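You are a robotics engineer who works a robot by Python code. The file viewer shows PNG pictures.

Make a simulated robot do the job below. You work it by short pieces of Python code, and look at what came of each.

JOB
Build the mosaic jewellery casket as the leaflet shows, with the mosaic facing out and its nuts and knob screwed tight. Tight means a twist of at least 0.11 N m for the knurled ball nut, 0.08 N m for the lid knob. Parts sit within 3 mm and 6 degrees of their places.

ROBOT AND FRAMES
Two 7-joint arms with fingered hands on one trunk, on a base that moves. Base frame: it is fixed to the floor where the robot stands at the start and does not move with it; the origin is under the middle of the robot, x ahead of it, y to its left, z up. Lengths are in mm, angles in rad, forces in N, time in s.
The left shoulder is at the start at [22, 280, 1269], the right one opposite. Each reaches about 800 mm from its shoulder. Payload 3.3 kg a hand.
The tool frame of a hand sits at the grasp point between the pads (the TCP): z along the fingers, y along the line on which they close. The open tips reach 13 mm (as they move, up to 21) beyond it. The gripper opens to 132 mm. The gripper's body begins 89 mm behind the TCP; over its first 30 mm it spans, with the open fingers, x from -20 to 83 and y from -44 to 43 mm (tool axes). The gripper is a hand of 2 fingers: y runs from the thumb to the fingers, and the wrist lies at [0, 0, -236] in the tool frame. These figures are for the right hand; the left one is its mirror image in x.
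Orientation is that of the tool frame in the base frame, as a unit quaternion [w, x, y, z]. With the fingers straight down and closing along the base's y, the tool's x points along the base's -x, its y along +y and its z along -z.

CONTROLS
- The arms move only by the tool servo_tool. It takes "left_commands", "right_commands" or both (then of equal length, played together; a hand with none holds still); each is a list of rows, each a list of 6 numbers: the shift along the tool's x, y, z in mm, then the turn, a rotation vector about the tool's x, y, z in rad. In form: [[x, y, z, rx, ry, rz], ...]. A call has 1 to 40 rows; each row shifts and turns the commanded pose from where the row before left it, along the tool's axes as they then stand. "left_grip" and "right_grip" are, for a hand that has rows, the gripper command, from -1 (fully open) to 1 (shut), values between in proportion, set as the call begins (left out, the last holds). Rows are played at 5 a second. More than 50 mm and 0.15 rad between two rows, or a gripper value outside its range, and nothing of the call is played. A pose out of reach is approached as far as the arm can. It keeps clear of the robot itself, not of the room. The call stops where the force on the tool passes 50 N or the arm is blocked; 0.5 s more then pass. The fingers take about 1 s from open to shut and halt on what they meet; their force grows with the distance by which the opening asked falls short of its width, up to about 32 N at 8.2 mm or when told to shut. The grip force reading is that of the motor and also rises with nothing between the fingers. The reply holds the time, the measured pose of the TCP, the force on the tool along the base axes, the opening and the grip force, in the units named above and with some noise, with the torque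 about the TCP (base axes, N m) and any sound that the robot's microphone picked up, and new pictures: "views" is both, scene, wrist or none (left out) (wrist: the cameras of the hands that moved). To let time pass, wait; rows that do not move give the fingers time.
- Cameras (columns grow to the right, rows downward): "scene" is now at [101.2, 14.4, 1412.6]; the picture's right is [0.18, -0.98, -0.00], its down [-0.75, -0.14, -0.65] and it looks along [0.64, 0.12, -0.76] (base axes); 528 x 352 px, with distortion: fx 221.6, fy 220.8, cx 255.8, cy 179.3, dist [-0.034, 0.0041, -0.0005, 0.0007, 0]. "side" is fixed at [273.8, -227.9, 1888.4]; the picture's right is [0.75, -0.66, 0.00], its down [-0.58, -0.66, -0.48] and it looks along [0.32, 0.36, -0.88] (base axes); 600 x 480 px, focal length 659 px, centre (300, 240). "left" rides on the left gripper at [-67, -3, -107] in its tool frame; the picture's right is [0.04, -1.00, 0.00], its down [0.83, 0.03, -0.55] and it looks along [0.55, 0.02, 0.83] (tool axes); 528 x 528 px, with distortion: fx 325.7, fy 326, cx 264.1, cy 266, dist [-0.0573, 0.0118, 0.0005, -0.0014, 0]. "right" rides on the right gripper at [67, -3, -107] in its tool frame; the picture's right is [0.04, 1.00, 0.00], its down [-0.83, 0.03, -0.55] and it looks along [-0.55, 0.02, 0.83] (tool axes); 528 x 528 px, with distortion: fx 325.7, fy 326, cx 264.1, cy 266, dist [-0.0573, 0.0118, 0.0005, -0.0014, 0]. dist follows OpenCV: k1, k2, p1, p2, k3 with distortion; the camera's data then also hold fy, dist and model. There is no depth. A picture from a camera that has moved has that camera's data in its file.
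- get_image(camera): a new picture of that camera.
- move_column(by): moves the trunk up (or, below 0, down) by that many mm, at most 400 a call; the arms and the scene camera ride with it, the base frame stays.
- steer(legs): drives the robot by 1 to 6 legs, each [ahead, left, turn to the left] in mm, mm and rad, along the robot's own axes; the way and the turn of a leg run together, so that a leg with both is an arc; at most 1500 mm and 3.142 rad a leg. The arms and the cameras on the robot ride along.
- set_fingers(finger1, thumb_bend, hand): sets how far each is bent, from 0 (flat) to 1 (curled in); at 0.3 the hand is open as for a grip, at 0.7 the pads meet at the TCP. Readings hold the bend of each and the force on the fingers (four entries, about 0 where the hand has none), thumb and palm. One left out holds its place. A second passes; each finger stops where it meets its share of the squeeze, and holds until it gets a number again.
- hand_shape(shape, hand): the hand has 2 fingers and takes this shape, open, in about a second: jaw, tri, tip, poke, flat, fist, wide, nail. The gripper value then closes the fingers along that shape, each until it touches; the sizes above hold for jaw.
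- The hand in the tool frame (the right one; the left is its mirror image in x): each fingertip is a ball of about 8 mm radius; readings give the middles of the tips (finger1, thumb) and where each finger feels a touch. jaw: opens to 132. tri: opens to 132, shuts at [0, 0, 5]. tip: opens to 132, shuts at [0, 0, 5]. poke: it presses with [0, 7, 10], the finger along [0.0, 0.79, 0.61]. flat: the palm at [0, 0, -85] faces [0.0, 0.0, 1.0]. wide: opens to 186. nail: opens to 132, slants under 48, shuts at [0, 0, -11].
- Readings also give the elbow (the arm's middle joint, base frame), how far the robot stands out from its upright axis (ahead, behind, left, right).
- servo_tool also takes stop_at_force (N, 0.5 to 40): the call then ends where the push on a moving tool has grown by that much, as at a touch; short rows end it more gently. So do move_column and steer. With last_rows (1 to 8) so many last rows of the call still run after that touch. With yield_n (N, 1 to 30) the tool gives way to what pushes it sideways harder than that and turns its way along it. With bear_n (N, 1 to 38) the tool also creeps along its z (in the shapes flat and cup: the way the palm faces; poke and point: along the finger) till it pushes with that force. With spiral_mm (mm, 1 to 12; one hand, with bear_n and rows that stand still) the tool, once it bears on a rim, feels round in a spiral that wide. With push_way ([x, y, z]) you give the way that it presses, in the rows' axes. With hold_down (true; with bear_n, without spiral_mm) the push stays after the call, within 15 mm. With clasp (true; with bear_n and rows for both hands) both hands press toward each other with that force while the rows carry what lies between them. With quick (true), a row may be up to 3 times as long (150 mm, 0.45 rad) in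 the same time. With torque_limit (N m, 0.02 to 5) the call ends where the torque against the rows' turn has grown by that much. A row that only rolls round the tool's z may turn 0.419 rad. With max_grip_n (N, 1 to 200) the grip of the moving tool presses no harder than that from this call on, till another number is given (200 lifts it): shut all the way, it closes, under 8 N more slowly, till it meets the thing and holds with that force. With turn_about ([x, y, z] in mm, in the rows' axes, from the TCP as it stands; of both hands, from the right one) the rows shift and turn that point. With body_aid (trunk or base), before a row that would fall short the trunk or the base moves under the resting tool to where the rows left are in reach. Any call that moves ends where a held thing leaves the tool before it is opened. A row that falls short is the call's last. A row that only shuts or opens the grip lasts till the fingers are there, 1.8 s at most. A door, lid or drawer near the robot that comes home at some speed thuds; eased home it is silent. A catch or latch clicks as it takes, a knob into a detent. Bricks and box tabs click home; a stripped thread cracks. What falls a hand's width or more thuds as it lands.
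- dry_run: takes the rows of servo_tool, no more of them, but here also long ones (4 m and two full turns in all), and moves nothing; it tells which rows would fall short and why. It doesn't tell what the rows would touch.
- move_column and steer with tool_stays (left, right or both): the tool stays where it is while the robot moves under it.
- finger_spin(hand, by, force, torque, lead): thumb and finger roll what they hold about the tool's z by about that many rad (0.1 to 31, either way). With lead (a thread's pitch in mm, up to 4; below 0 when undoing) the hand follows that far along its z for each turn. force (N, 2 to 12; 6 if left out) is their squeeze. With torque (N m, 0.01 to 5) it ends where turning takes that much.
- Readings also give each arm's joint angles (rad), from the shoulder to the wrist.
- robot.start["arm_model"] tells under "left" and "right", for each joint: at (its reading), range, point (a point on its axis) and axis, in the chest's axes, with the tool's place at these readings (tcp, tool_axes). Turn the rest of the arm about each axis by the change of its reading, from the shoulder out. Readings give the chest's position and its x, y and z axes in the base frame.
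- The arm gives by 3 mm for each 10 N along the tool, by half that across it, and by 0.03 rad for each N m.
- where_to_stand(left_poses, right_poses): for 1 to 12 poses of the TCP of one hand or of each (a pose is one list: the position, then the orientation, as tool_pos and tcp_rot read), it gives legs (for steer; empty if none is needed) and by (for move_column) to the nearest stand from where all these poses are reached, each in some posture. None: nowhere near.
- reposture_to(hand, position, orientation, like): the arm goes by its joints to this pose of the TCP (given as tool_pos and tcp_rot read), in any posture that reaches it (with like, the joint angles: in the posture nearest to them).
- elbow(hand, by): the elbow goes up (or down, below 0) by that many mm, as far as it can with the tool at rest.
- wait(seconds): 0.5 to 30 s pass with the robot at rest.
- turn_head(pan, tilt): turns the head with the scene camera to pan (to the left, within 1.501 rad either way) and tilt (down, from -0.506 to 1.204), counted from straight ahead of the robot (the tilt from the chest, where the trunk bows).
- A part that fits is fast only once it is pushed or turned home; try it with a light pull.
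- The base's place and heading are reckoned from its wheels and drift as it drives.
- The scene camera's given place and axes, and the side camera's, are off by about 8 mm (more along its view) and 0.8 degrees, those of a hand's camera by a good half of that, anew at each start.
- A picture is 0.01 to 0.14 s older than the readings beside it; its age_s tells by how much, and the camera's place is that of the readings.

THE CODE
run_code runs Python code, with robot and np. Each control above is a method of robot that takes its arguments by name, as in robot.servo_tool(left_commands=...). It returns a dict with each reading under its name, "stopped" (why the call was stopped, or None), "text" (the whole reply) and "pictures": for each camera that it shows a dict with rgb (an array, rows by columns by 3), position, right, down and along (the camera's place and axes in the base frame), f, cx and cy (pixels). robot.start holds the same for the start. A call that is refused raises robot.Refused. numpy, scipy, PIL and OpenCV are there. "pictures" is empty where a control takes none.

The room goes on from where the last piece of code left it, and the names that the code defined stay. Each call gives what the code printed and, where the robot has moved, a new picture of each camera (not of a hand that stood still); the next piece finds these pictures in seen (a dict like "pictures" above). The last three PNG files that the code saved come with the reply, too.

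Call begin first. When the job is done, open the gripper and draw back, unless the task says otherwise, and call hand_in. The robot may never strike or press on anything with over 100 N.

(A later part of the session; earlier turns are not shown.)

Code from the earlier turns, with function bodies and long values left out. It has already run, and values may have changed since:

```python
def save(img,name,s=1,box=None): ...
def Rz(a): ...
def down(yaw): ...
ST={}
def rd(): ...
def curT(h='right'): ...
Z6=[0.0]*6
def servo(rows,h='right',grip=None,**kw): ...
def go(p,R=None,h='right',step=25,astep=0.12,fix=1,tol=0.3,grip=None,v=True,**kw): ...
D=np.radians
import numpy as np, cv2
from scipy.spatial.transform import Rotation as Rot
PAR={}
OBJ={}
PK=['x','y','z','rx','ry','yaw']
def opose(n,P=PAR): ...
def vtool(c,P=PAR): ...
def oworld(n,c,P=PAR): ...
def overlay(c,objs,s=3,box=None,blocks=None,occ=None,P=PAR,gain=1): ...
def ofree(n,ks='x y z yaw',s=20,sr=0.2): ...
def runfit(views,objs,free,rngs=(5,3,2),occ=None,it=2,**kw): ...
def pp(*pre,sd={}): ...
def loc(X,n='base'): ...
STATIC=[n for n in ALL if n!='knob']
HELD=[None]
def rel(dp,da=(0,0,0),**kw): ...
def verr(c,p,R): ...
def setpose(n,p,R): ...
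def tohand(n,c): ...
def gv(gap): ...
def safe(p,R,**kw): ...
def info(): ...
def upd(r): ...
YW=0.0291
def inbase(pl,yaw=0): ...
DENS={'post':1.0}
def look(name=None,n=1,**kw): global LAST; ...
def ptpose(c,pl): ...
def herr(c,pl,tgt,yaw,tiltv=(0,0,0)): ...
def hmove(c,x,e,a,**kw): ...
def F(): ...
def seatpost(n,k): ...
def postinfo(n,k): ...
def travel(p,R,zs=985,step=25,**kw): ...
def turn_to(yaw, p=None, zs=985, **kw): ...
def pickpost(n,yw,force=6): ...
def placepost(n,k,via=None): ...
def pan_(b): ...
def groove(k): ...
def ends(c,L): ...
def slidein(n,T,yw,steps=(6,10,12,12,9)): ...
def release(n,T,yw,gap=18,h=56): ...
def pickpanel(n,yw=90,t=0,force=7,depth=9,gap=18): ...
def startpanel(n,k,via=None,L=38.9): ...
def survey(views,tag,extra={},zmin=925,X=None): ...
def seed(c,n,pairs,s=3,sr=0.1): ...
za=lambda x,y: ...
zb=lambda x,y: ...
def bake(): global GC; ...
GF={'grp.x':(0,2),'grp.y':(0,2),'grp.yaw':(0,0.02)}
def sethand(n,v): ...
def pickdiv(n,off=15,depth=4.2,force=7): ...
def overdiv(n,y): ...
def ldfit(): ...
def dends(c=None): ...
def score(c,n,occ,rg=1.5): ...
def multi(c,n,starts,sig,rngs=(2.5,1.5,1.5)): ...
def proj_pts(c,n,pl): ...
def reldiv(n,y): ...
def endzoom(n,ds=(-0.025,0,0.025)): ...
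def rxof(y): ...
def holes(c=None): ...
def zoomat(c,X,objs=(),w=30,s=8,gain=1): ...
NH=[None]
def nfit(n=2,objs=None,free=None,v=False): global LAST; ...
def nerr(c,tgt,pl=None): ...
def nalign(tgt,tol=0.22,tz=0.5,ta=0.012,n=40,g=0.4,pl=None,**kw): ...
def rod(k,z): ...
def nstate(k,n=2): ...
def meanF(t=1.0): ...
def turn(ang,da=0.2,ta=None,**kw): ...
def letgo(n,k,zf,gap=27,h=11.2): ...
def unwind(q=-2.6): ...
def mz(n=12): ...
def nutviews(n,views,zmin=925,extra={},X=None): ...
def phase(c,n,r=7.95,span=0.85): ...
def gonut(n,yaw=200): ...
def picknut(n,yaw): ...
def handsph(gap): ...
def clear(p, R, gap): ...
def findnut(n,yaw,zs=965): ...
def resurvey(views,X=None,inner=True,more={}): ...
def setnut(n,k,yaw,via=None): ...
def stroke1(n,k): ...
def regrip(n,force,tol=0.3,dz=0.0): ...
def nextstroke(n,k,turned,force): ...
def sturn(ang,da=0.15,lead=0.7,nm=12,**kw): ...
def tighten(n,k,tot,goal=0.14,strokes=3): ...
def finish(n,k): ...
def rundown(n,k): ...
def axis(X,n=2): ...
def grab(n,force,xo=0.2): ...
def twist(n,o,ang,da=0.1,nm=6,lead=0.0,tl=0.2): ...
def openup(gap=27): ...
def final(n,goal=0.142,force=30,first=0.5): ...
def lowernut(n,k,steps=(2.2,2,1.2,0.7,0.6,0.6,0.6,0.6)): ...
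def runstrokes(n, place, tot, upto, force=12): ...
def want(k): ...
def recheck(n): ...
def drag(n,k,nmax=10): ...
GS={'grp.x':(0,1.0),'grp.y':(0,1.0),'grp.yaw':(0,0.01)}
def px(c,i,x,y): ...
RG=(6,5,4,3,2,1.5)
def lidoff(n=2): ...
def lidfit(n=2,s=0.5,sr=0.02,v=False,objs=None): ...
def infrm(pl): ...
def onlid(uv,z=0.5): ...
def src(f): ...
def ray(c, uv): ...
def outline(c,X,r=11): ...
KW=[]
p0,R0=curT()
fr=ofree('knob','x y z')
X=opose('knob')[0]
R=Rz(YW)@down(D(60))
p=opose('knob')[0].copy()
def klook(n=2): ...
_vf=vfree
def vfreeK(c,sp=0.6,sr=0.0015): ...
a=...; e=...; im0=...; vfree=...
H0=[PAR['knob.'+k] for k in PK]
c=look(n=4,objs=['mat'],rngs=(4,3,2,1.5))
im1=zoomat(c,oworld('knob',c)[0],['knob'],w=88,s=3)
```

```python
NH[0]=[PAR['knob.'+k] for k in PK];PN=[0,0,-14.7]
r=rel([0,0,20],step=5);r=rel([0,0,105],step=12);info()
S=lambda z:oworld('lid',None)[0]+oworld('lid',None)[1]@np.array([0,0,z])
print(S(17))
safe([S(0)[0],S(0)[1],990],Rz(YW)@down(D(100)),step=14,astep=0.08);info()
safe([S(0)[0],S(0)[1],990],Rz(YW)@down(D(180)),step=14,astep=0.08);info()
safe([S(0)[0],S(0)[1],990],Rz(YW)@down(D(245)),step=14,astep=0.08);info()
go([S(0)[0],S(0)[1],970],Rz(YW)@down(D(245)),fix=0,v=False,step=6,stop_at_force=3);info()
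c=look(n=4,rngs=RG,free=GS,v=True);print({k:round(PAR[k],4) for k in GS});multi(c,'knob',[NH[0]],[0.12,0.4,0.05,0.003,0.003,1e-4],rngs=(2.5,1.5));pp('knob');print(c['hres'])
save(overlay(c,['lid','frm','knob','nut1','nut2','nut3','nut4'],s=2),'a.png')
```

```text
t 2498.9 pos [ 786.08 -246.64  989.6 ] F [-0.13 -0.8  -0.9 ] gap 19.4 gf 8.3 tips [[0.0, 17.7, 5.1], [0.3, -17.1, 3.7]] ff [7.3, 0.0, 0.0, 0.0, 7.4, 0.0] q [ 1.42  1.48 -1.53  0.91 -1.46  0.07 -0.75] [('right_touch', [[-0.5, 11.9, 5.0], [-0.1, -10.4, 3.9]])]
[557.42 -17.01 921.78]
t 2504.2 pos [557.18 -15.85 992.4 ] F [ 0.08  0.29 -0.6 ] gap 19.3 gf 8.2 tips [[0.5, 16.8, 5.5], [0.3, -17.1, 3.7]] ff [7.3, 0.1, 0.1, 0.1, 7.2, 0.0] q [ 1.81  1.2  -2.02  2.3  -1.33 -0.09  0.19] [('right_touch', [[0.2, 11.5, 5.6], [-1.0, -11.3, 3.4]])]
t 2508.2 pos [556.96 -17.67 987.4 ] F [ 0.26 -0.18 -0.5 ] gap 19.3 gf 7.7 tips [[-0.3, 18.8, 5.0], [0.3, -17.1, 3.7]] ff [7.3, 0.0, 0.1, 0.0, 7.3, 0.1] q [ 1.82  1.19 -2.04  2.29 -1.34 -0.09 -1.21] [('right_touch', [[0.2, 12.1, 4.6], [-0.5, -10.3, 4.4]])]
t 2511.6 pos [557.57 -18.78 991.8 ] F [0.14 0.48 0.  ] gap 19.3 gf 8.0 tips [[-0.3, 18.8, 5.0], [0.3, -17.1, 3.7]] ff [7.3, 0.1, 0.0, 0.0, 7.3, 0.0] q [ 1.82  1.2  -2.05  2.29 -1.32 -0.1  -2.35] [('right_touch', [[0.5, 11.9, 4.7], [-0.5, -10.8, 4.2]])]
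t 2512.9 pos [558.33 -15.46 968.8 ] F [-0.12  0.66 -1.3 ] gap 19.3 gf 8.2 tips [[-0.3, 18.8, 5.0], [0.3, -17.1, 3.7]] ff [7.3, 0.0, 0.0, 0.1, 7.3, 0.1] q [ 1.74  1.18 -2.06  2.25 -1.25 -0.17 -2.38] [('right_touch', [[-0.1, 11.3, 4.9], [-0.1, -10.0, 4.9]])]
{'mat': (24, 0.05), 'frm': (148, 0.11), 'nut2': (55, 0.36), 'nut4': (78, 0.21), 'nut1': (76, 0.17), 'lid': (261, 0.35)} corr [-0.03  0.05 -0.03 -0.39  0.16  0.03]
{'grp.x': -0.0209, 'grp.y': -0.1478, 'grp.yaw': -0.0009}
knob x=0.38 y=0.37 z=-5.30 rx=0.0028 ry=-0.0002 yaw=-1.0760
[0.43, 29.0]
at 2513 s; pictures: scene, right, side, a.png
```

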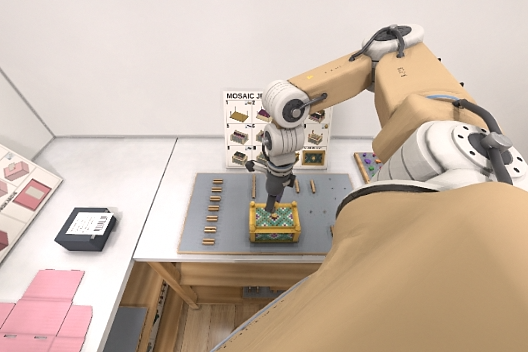

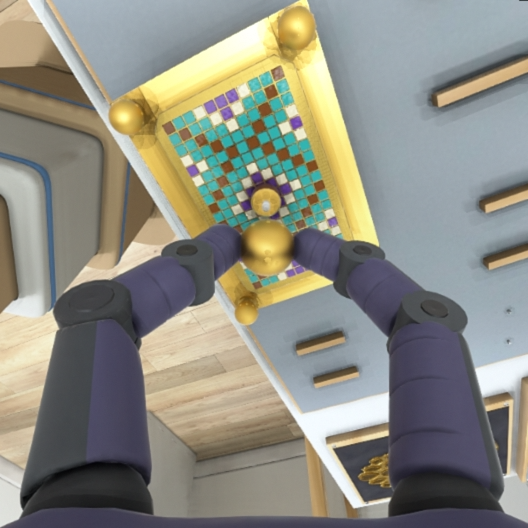

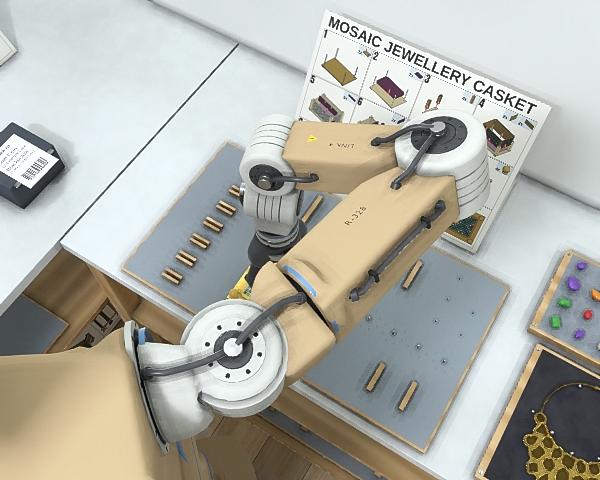

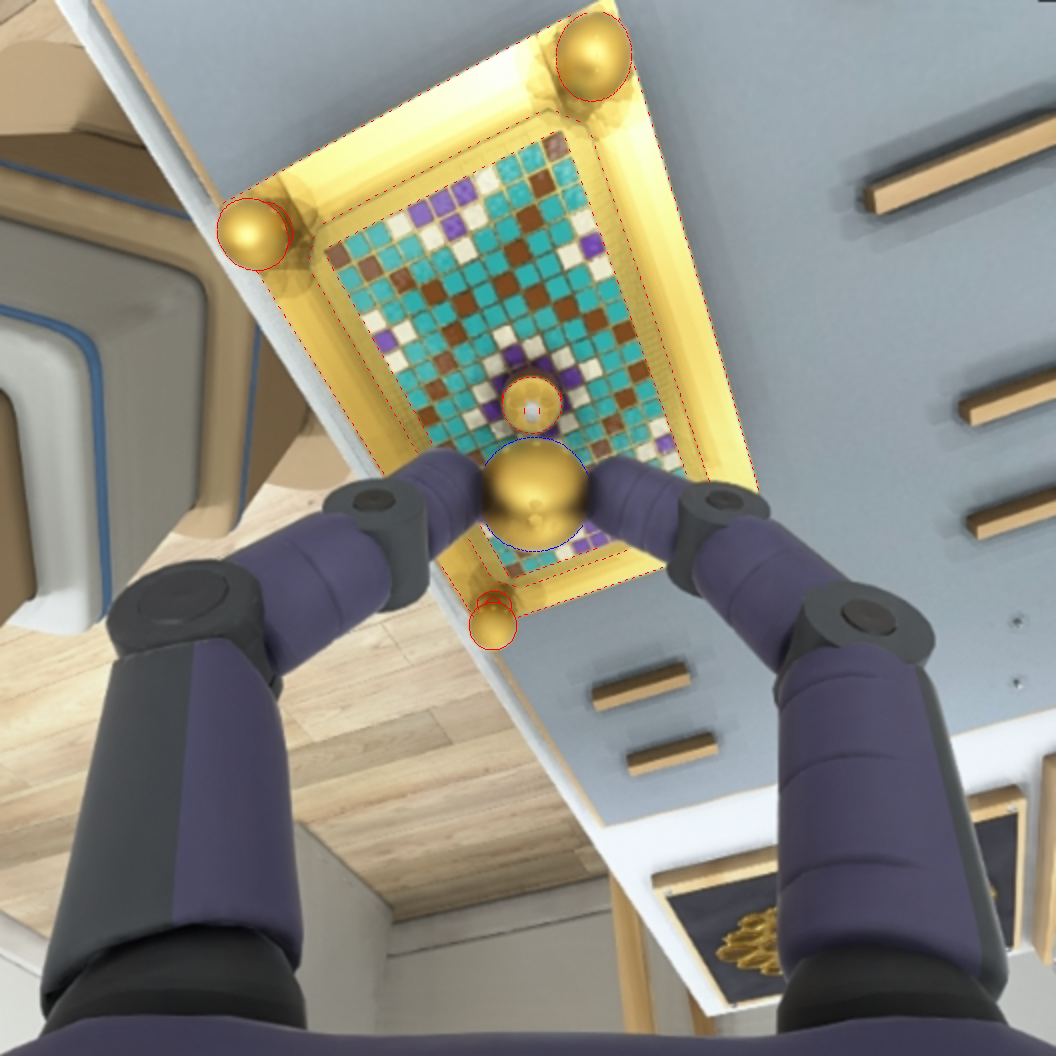

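```python
bake() 
print(loc(opose('lid')[0]).round(2));pp('base')
KX=loc(oworld('lid',None)[0]+oworld('lid',None)[1]@np.array([0,0,13.]))[:2];print(KX)
stud=lambda z:inbase([KX[0],KX[1],z])[0]
def kstate(n=2):
    c=nfit(n=n);e,a,x=nerr(c,stud(0));print('foot',(loc(x)-[*KX,0]).round(2),'tilt',(a*1000).round(),'F',F().round(1),'M',ST['right_moment'],'gap',ST['right_finger_gap'],'q7',ST['right_joint angles'][6],'ih',np.round([PAR['knob.'+q] for q in PK[:3]],2),c['hres']);return loc(x)-[*KX,0]
NH[0][0]=0.25;NH[0][2]=-5.1
c=nfit(n=2);e,a,x=nerr(c,stud(88));hmove(c,x,e,a*0.7,step=5,stop_at_force=2.5);kstate()
c=nalign(stud(82.0),tol=0.25,tz=0.8,ta=0.013,stop_at_force=2.5);kstate()
save(zoomat(LAST,stud(82),['lid','knob'],w=70,s=6),'a.png')
```

```text
grp -0.02089582192623005 -0.14783768856137494 -0.00085683283870171
[ 0.13  0.26 62.3 ]
base x=557.31 y=-17.43 z=842.49 rx=0.0000 ry=0.0000 yaw=0.0398
[0.11 0.26]
foot [-0.84 -0.33 88.63] tilt [-4.  1.  0.] F [-0.2 -0.  -0.3] M [0.01, 0.02, 0.0] gap 19.3 q7 -2.409 ih [ 0.43  0.37 -5.08] [0.3, 31.9]
nalign [0.89, 0.4, 0.19] [-0.01  0.19 -0.71] [-3.9  0.4  0. ] [0.36, 27.1]
knob x=0.37 y=0.37 z=-5.08 rx=0.0028 ry=-0.0002 yaw=-1.0760
foot [-0.05 -0.18 82.72] tilt [-4.  1.  0.] F [-0.2 -0.1 -1.3] M [-0.02, -0.02, 0.0] gap 19.3 q7 -2.424 ih [ 0.39  0.32 -5.08] [0.34, 27.0]
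at 2515 s; pictures: scene, right, side, a.png
```

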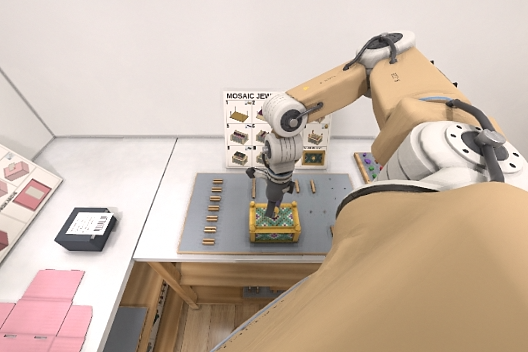

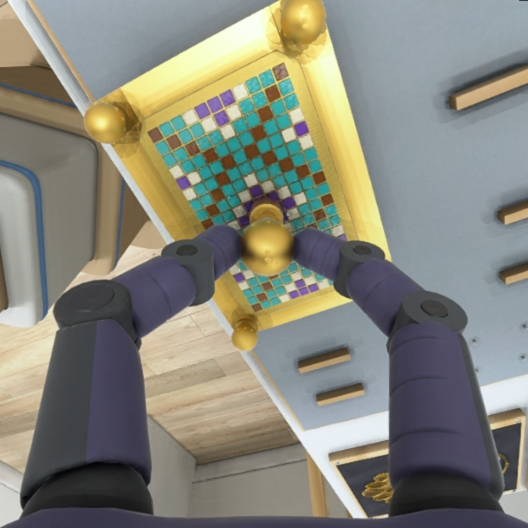

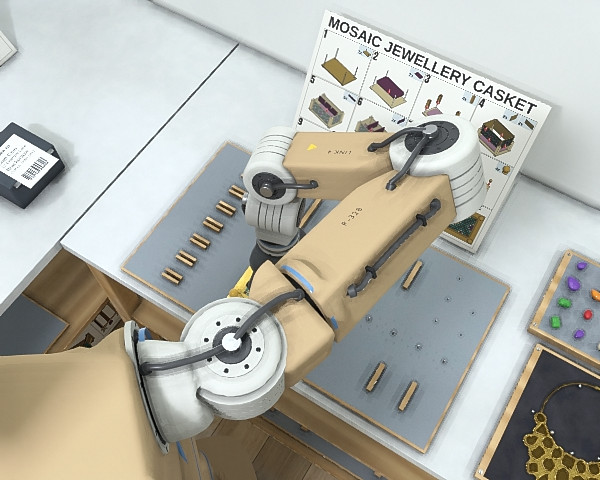

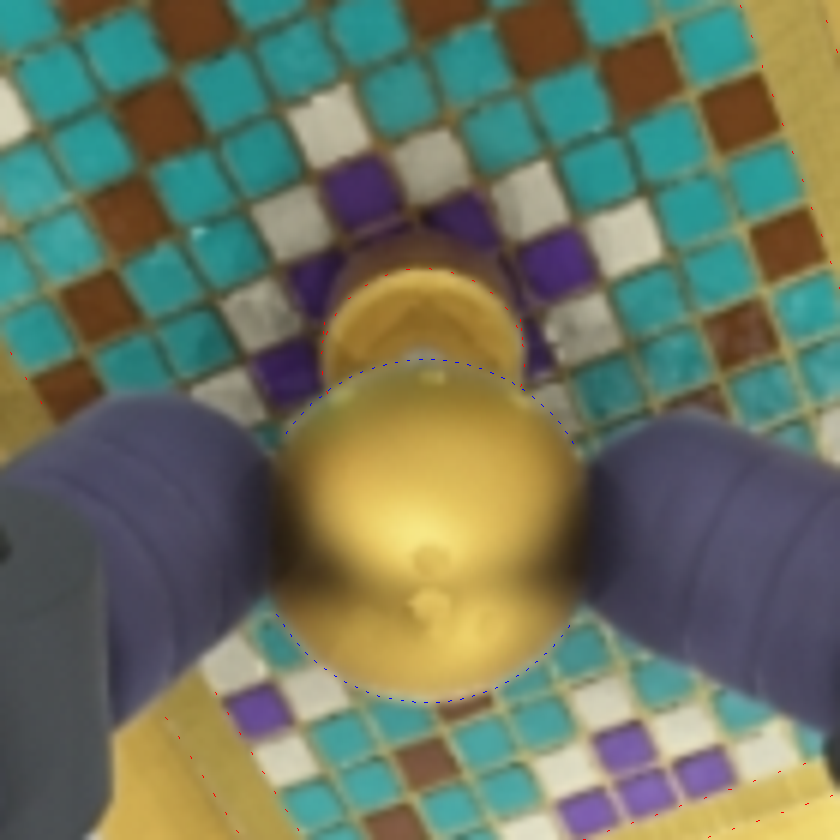

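```python
f0=meanF();print(f0)
for dz in (2.2,1.8,1.5,1.2,1.0,0.7,0.6,0.6,0.6,0.6,0.6):
    e,a,x=nerr(LAST,stud(0));e=e*0.5;e[2]=-dz
    r=rel(e,step=0.5,stop_at_force=2.5);f=meanF(0.6);x=kstate();print('   dF',(f-f0).round(2),r['stopped'])
    if f[2]-f0[2]>1.0 or x[2]<72.5: break
save(zoomat(LAST,stud(82),['lid','knob'],w=70,s=6),'a.png')
```

```text
[-0.03  0.12 -0.34]
foot [ 0.51  0.59 81.15] tilt [-4.  1.  0.] F [ 0.2 -0.  -0.5] M [0.01, -0.01, 0.02] gap 19.3 q7 -2.428 ih [ 0.32  0.4  -5.09] [0.4, 25.1]
   dF [ 0.18 -0.09 -0.14] None
foot [ 0.96  0.24 79.54] tilt [-4.  1.  0.] F [-0.2 -0.3 -0.4] M [-0.01, 0.0, 0.0] gap 19.3 q7 -2.433 ih [ 0.33  0.37 -5.09] [0.37, 27.3]
   dF [-0.05 -0.44 -0.04] None
foot [-0.78 -0.88 78.29] tilt [-4.  1.  0.] F [-0.4  0.  -0.5] M [-0.04, -0.05, 0.03] gap 19.3 q7 -2.431 ih [ 0.37  0.27 -5.08] [0.28, 33.9]
   dF [-0.33 -0.22 -0.17] None
foot [ 0.56  0.05 76.86] tilt [-4.  1.  0.] F [ 0.2 -0.1 -0.2] M [-0.02, 0.03, -0.02] gap 19.6 q7 -2.436 ih [ 0.37  0.48 -5.08] [0.28, 30.2]
   dF [ 0.26 -0.13  0.09] None
foot [ 0.12 -0.15 75.6 ] tilt [-4.  0.  0.] F [ 0.1  0.3 -0.3] M [0.01, 0.0, 0.01] gap 20.0 q7 -2.436 ih [ 0.42  0.64 -5.08] [0.19, 36.5]
   dF [0.05 0.17 0.07] None
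foot [ 0.26 -0.55 74.05] tilt [ 2.  1. -0.] F [-0.8  1.5 -0.8] M [-0.03, -0.04, -0.02] gap 20.4 q7 -2.443 ih [ 0.23  0.42 -5.1 ] [0.23, 33.9]
   dF [-1.15  1.06 -0.48] None
foot [ 0.29 -0.48 73.86] tilt [ 3.  1. -0.] F [0.1 0.6 0.6] M [-0.01, -0.02, -0.01] gap 20.4 q7 -2.442 ih [ 0.49  0.51 -5.07] [0.41, 27.7]
   dF [-0.06  0.52  0.97] None
foot [ 0.36 -0.49 73.85] tilt [ 3.  0. -0.] F [-0.3 -0.4  1. ] M [-0.04, -0.03, 0.01] gap 20.4 q7 -2.442 ih [ 0.51  0.57 -5.07] [0.4, 25.5]
   dF [-0.12 -0.54  1.33] None
at 2530 s; pictures: scene, right, side, a.png
```

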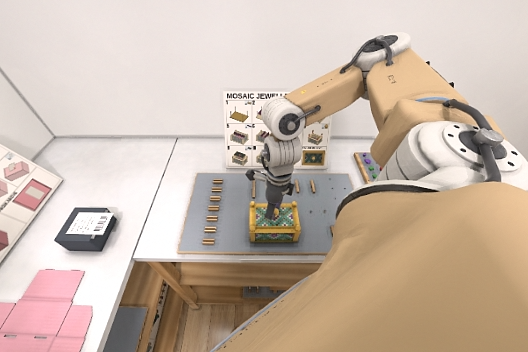

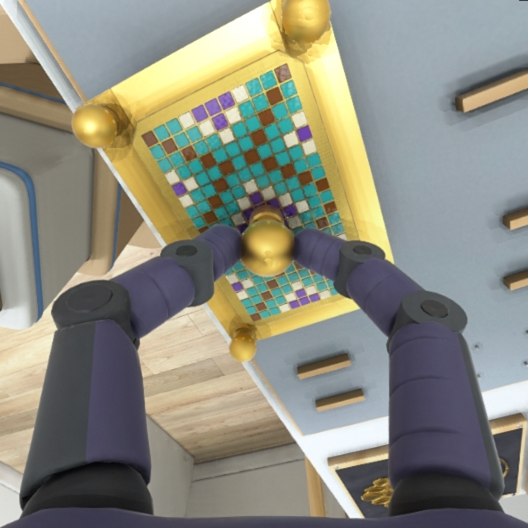

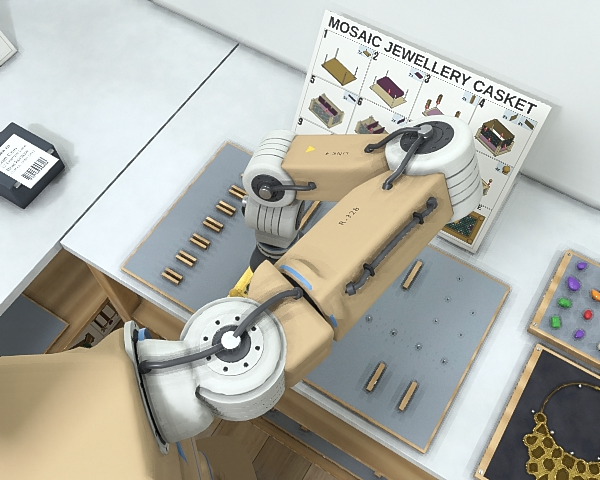

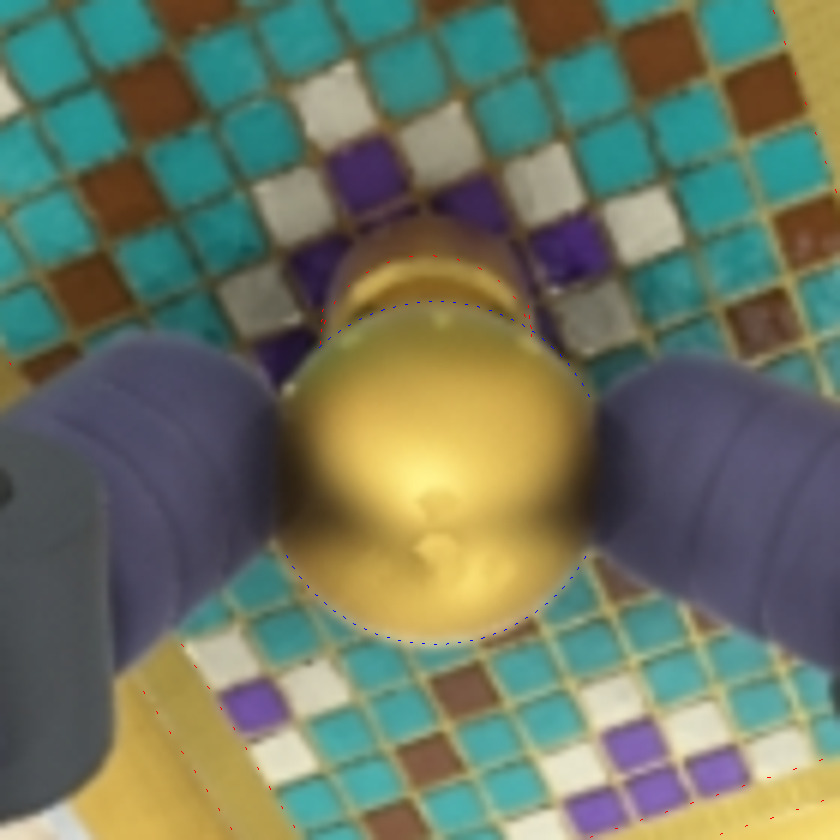

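```python
KT=0
for i in range(3):
    q0=ST['right_joint angles'][6];ang=min(1.75,2.65-q0)
    r=turn(ang,bear_n=2,torque_limit=0.07);KT+=ST['right_joint angles'][6]-q0;f=meanF(0.6);x=kstate();print('  F',f.round(2),'Mz',round(mz(5)[0],3),phase(LAST,'knob',r=11.4),r['stopped'])
    if r['stopped']: break
print(KT)
save(overlay(LAST,['lid','frm','knob'],s=2),'a.png')
```

```text
turned 1.74 ['stops so far: 1, the hardest at 61 N']
foot [ 0.08 -0.77 73.64] tilt [ 1. -5.  0.] F [-0.3  0.8  1.9] M [0.03, -0.04, -0.01] gap 19.4 q7 -0.71 ih [ 0.43  0.68 -5.08] [0.48, 15.2]
  F [-0.56  0.7   1.91] Mz -0.014 (0.04, 13.6) None
turned 1.75 ['stops so far: 1, the hardest at 61 N']
foot [-0.35 -0.63 72.95] tilt [ 1. -5.  0.] F [-1.3 -0.   1. ] M [0.0, 0.02, 0.05] gap 18.9 q7 1.033 ih [ 0.26  0.5  -5.1 ] [0.63, 9.7]
  F [-1.19 -0.39  0.97] Mz 0.022 (0.35, 7.8) None
turned 1.62 ['stops so far: 1, the hardest at 61 N']
foot [ 0.11 -0.14 72.51] tilt [-3. -1.  0.] F [-0.3  2.5  1.4] M [0.04, 0.0, 0.01] gap 18.8 q7 2.649 ih [ 0.38  0.55 -5.09] [0.7, 12.4]
  F [-0.99  2.29  1.38] Mz 0.03 (0.345, 12.1) None
5.099
at 2546 s; pictures: scene, right, side, a.png
```

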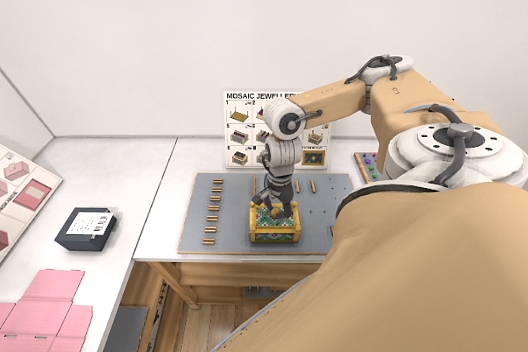

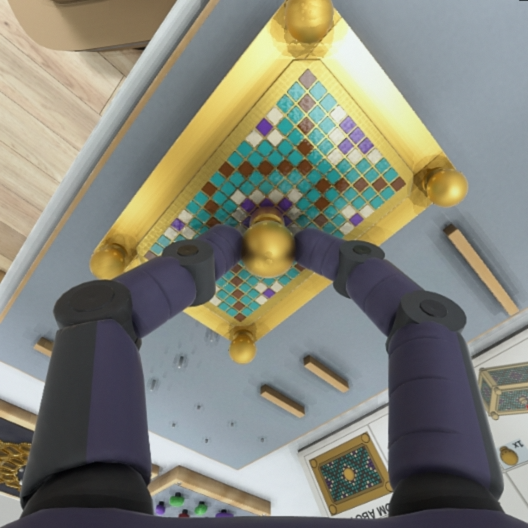

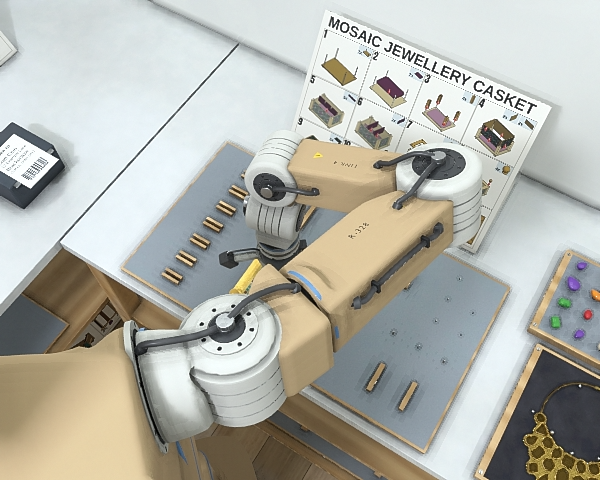

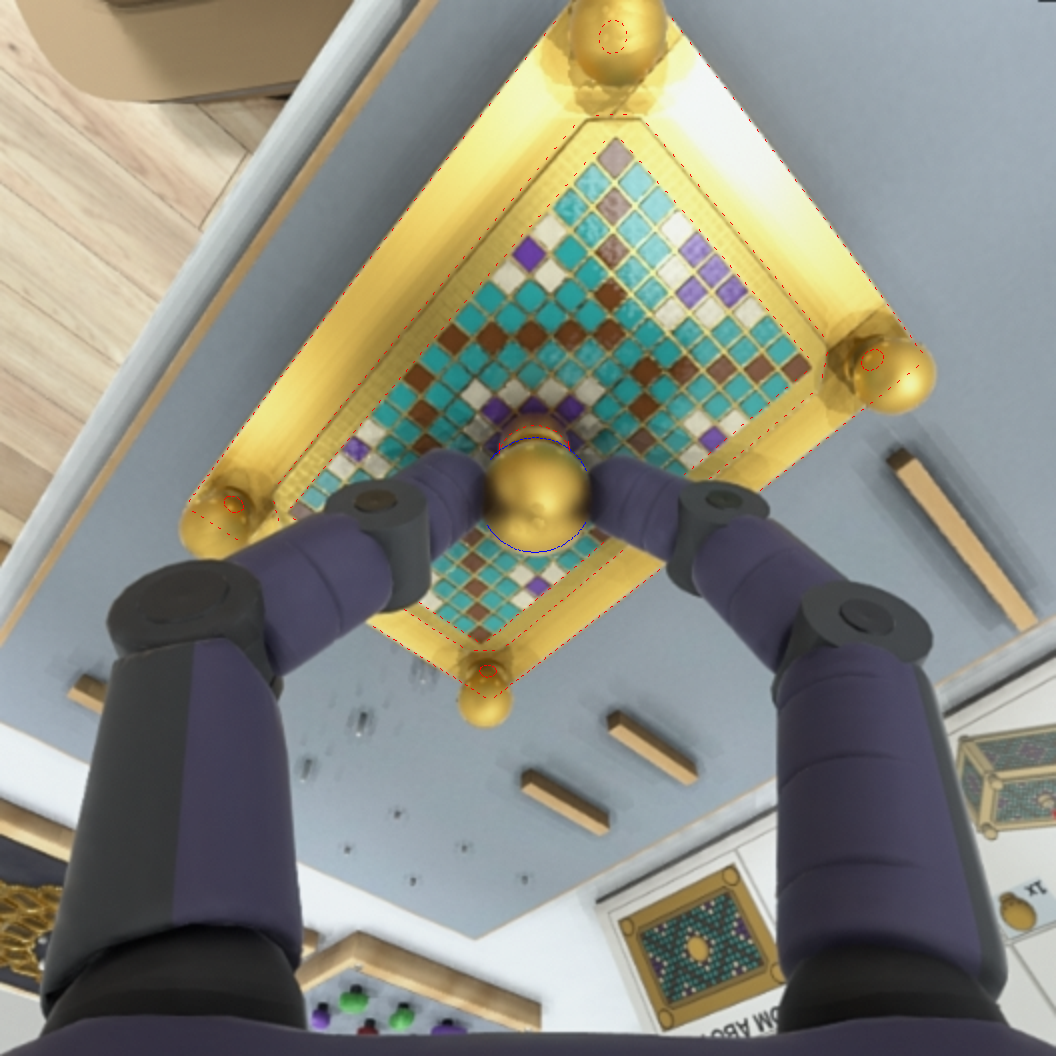

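```python
def openup(gap=35): servo([Z6]*3,grip=gv(gap),max_grip_n=200)
openup();OBJ['knob']['hand']=False;HELD[0]=None;setpose('knob',stud(73.1+14.7),np.eye(3));OBJ['knob']['grp']=True
if 'knob' not in STATIC: STATIC.append('knob')
rel([0,0,4],step=2);info()
def ksurvey(qs=(2.6,1.0,-0.8,-2.5),show=True):
    V=[]
    for q in qs:
        unwind(q);rd();V.append(look(n=3,rngs=(5,4,3,2,1.5)))
    fr={}
    for c in V: fr.update(vfree(c))
    fr.update(GF);fr.update(ofree('knob','x y z',s=2));fr.update(ofree('lid','x y z rx ry yaw',s=1,sr=0.02))
    B,sd=runfit(V,STATIC,fr,(3.5,2.5,1.5,1.5),maxd=330);bake()
    for n in ['lid','knob']: print(n,loc(opose(n)[0]).round(2),np.round([PAR[n+'.rx']*1000,PAR[n+'.ry']*1000,(PAR[n+'.yaw']-PAR['base.yaw'])*1000],0))
    print([phase(c,'knob',r=11.4) for c in V]);pp('base')
    if show: save(np.hstack([np.array(zoomat(c,opose('knob')[0],['knob'],w=48,s=5)) for c in V[:4]]),'a.png')
    return V
V=ksurvey()
```

```text
t 2547.8 pos [556.44 -18.03 938.2 ] F [-0.36 -0.52  0.3 ] gap 35.5 gf 0.1 tips [[0.4, 26.6, 4.4], [-0.3, -26.1, 4.4]] ff [0.0, 0.0, 0.0, 0.0, 0.0, 0.0] q [ 1.32  1.2  -1.68  2.17 -1.33 -0.27  2.65] []
n 3474 mad px 0.24
grp -0.011897600677786216 -0.5668875593180696 0.0014955765813051195
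lid [ 0.45 -0.09 62.02] [-0. -1. -5.]
knob [ 0.49 -0.09 88.56] [  0.   0. -40.]
[(0.371, 12.7), (0.382, 11.6), (0.365, 17.4), (0.392, 12.4)]
base x=557.30 y=-18.00 z=842.49 rx=0.0000 ry=0.0000 yaw=0.0413
at 2554 s; pictures: scene, right, side, a.png
```

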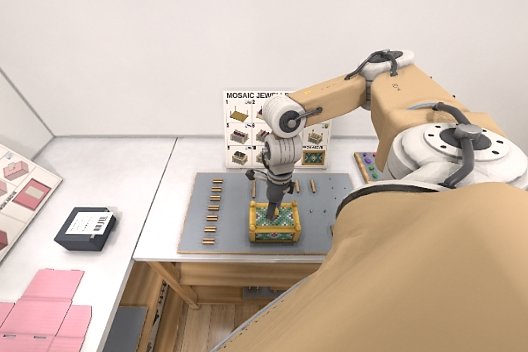

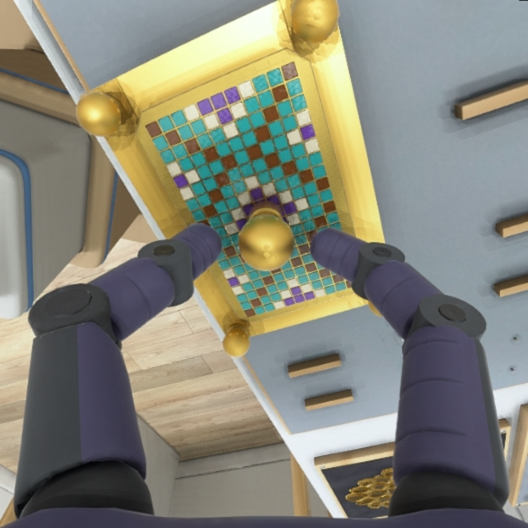

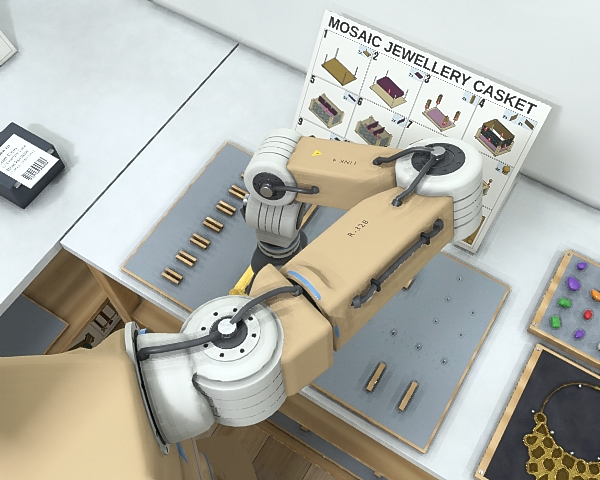

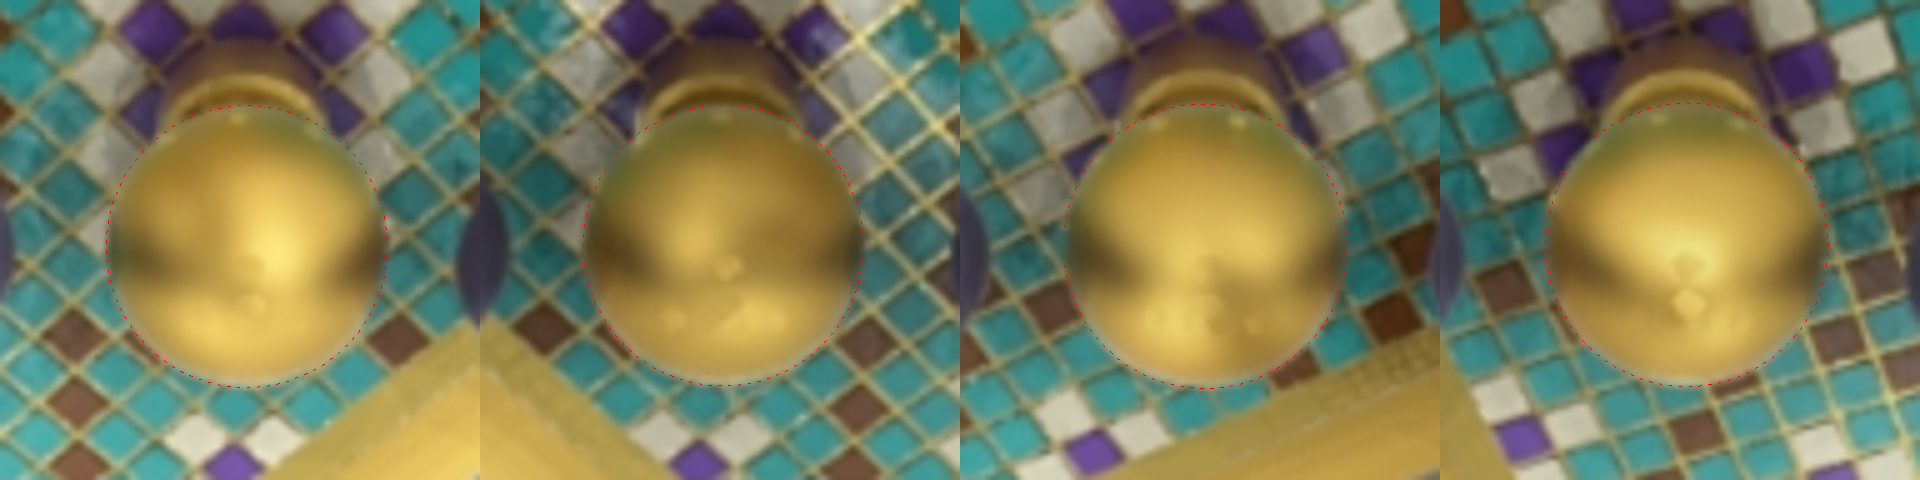

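```python
_phase=phase
def phase(c,n,r=None,span=0.85): return _phase(c,n,r=r or (11.4 if n=='knob' else 7.95),span=span)
def ktwist(o,ang,da=0.15,nm=5,tl=0.1,bn=3):
    k=int(np.ceil(abs(ang)/da));q0=ST['right_joint angles'][6]
    kw=dict(bear_n=bn) if bn else {}
    r=servo([[0,0,0,0,0,ang/k]]*k,turn_about=[float(o[0]),float(o[1]),0.],torque_limit=tl,**kw)
    ex=[l for l in r['text'].split('\n') if not l.startswith(('left_','right_','t:','trunk','robot x','stands','chest','head','right joints','stop'))]
    m0=r['right_moment'][2];m,f=mz(nm-1);m=(m*(nm-1)+m0)/nm;o=axis(lambda:opose('knob')[0])
    print('turned',round(ST['right_joint angles'][6]-q0,2),'q7',ST['right_joint angles'][6],'Mz',round(m,3),'F',f.round(1),'gap',ST['right_finger_gap'],'off',o.round(1),phase(LAST,'knob'),r['stopped'],ex);return r,m,o
def kstroke(angs,force=12):
    global KT
    o=grab('knob',force);m=0
    for ang in angs:
        q0=ST['right_joint angles'][6];ang=min(ang,2.7-q0)
        if ang<0.1: break
        r,m,o=ktwist(o,ang,da=0.15 if ang>1 else 0.1,nm=6);KT+=ST['right_joint angles'][6]-q0
        if m>0.05 or r['stopped'] or abs(o[0])>1.8: break
    openup();rel([0,0,3.5],step=2);print('total',KT);return m
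m=kstroke([1.75]*3)
V=ksurvey()
```

```text
grab 4 [0.04 0.1  5.24] [-0.02 -0.31  4.65] gap 19.8 (0.405, 12.5)
turned 1.74 q7 -0.77 Mz 0.007 F [-0.4  1.8  2.4] gap 20.3 off [ 0.2 -0.8  3.7] (0.227, 14.1) None []
turned 1.75 q7 0.981 Mz 0.008 F [ 0.2 -1.2  1.6] gap 20.3 off [ 0.4 -1.   3.6] (0.012, 9.5) None []
turned 1.71 q7 2.691 Mz 0.022 F [-0.8  1.1  1.6] gap 19.5 off [ 0.1 -0.5  3.5] (0.379, 11.6) None []
total 10.296
n 3486 mad px 0.23
grp -0.16224643921372073 0.39900201969756505 -0.00018014646709767242
lid [ 0.67  0.23 61.97] [-0. -2. -3.]
knob [ 0.75  0.24 87.96] [  0.   0. -40.]
[(0.409, 18.6), (0.416, 12.0), (0.424, 17.7), (0.433, 18.5)]
base x=557.28 y=-18.17 z=842.49 rx=0.0000 ry=0.0000 yaw=0.0411
at 2583 s; pictures: scene, side, a.png
```

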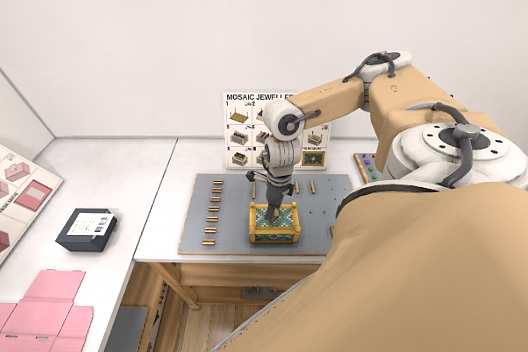

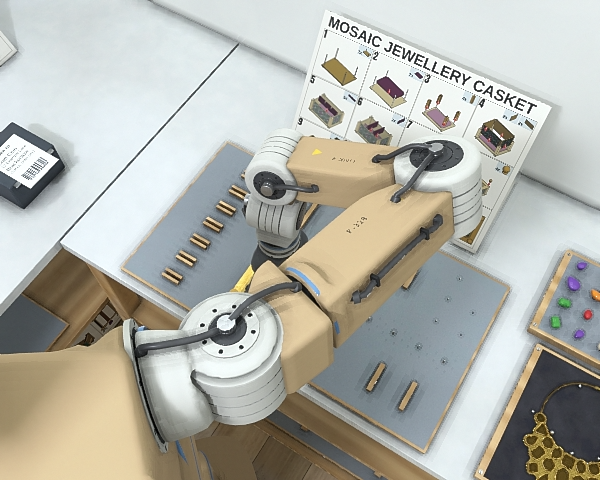

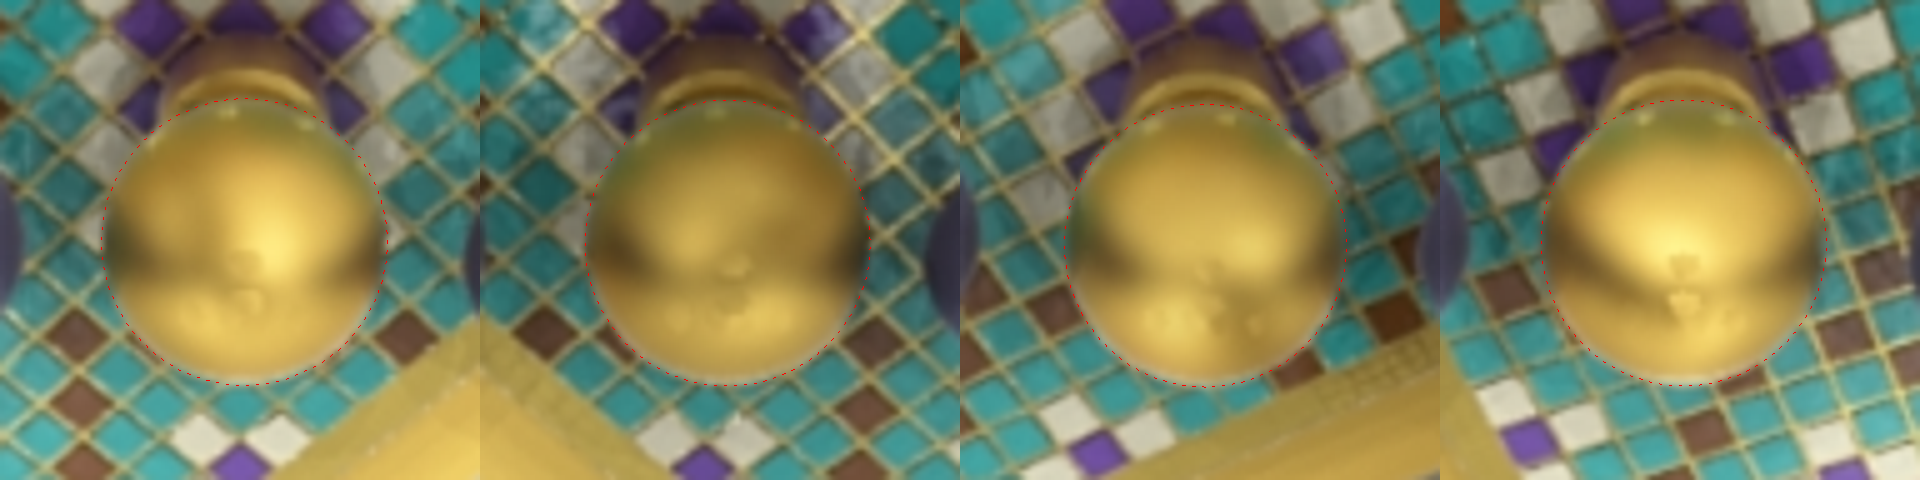

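```python
m=kstroke([1.5,1.3,1.2,1.2])
V=ksurvey()
```

```text
grab 5 [0.01 0.36 4.64] [0.08 0.41 4.28] gap 17.4 (0.418, 20.2)
turned 1.49 q7 -1.009 Mz 0.015 F [-0.6  0.6  3.8] gap 18.2 off [-0.   0.6  3.3] (0.49, 18.2) None []
turned 1.3 q7 0.29 Mz -0.003 F [ 1.2 -0.4  1.6] gap 16.3 off [0.  0.3 4.1] (0.195, 12.9) None []
turned 1.2 q7 1.489 Mz 0.01 F [-0.5  0.2  3.4] gap 16.2 off [2.5 1.2 2.8] (0.512, 14.2) None []
total 14.283999999999999
n 3226 mad px 0.272
grp 2.4700663108436065 0.2780240104236488 -0.0006528781523800507
lid [ 0.15  0.75 61.87] [ -1.  -4. -11.]
knob [ 0.21  0.75 87.48] [  0.   0. -40.]
[(0.049, 8.7), (0.074, 11.6), (0.099, 12.8), (0.073, 14.4)]
base x=557.17 y=-18.08 z=842.49 rx=0.0000 ry=0.0000 yaw=0.0413
at 2611 s; pictures: scene, side, a.png
```

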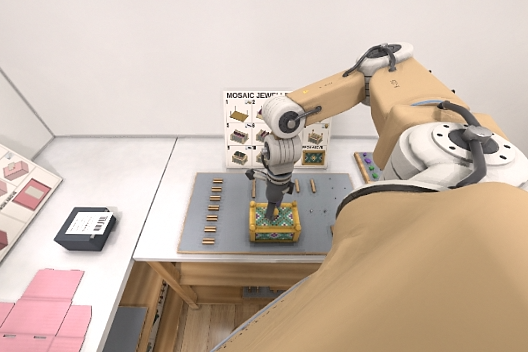

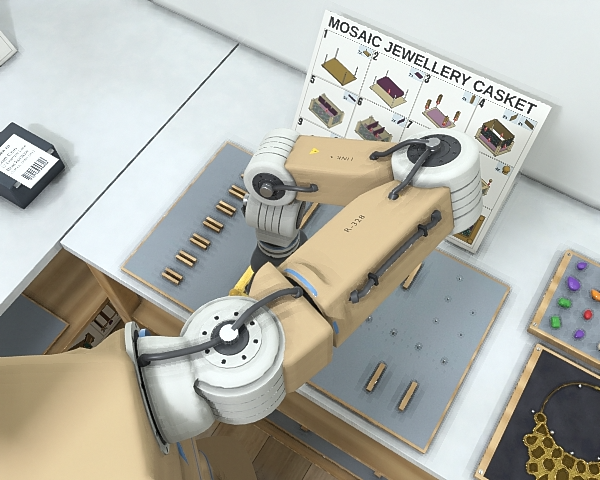

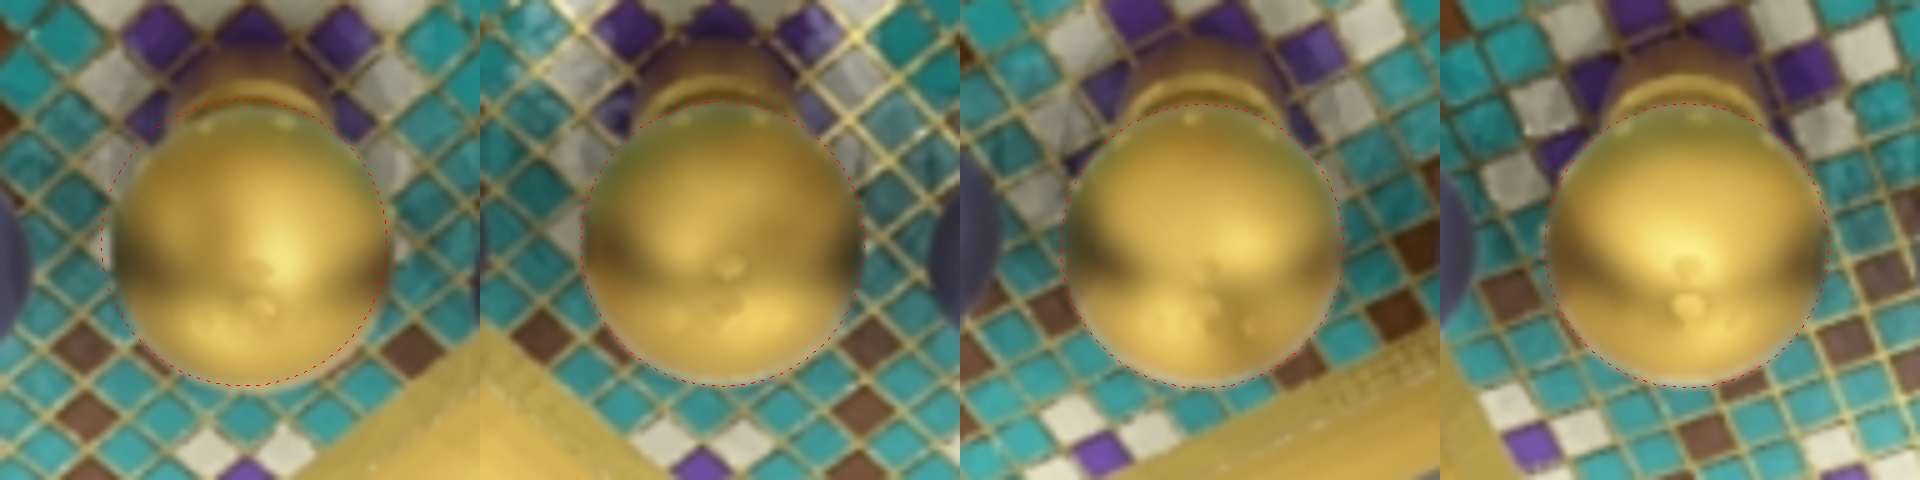

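```python
V=ksurvey(qs=(-2.5,-0.8,1.0,2.6,0.2,-2.5),show=False)
m=kstroke([1.2,1.0,0.7,0.6,0.6,0.6,0.5])
V=ksurvey()
```

```text
n 5066 mad px 0.243
grp 0.19243834795149525 0.27102161473022385 -0.00012714741612065807
lid [ 0.23  0.8  62.02] [  1.  -2. -11.]
knob [ 0.26  0.81 87.55] [  0.   0. -40.]
[(0.084, 18.0), (0.083, 12.1), (0.079, 8.3), (0.104, 12.1), (0.085, 18.0), (0.066, 9.1)]
base x=557.36 y=-17.81 z=842.49 rx=0.0000 ry=0.0000 yaw=0.0412
grab 14 [ 0.32 -0.    4.77] [0.25 0.61 4.41] gap 17.9 (0.068, 16.5)
turned 1.19 q7 -1.311 Mz 0.018 F [-0.2  1.1  3.8] gap 18.0 off [-0.3  1.   3.6] (0.428, 14.5) None []
turned 0.99 q7 -0.318 Mz 0.025 F [1.4 0.2 4.2] gap 18.0 off [-0.3  0.9  3.4] (0.463, 7.4) None []
turned 0.7 q7 0.38 Mz 0.01 F [-0.6 -0.8  2.1] gap 17.9 off [-0.2  1.3  3.6] (0.306, 9.2) None []
turned 0.6 q7 0.979 Mz 0.018 F [-0.4 -0.2  4.6] gap 17.7 off [-0.3  1.2  3.1] (0.244, 9.8) None []
turned 0.6 q7 1.581 Mz 0.027 F [ 0.1 -0.1  2.2] gap 17.5 off [-0.1  1.3  2.9] (0.183, 11.6) None []
STOPPED: stopped in row 6 (right hand): the torque grew by the amount asked; the commanded pose is now the measured one
turned 0.52 q7 2.098 Mz 0.077 F [-0.9  1.1 -0.3] gap 16.5 off [0.2 1.1 3. ] (0.249, 16.2) stopped in row 6 (right hand): the torque grew by the amount asked; the commanded pose is now the measured one []
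total 18.887999999999998
n 3448 mad px 0.229
grp 0.12620647965903992 0.027580817118633718 -0.0024571542075413955
lid [ 0.02  0.19 62.01] [  1.  -2. -15.]
knob [ 0.05  0.19 87.06] [  0.   0. -40.]
[(0.233, 19.1), (0.23, 13.4), (0.24, 16.8), (0.231, 12.2)]
base x=557.33 y=-18.28 z=842.49 rx=0.0000 ry=0.0000 yaw=0.0407
at 2665 s; pictures: scene, side, a.png
```

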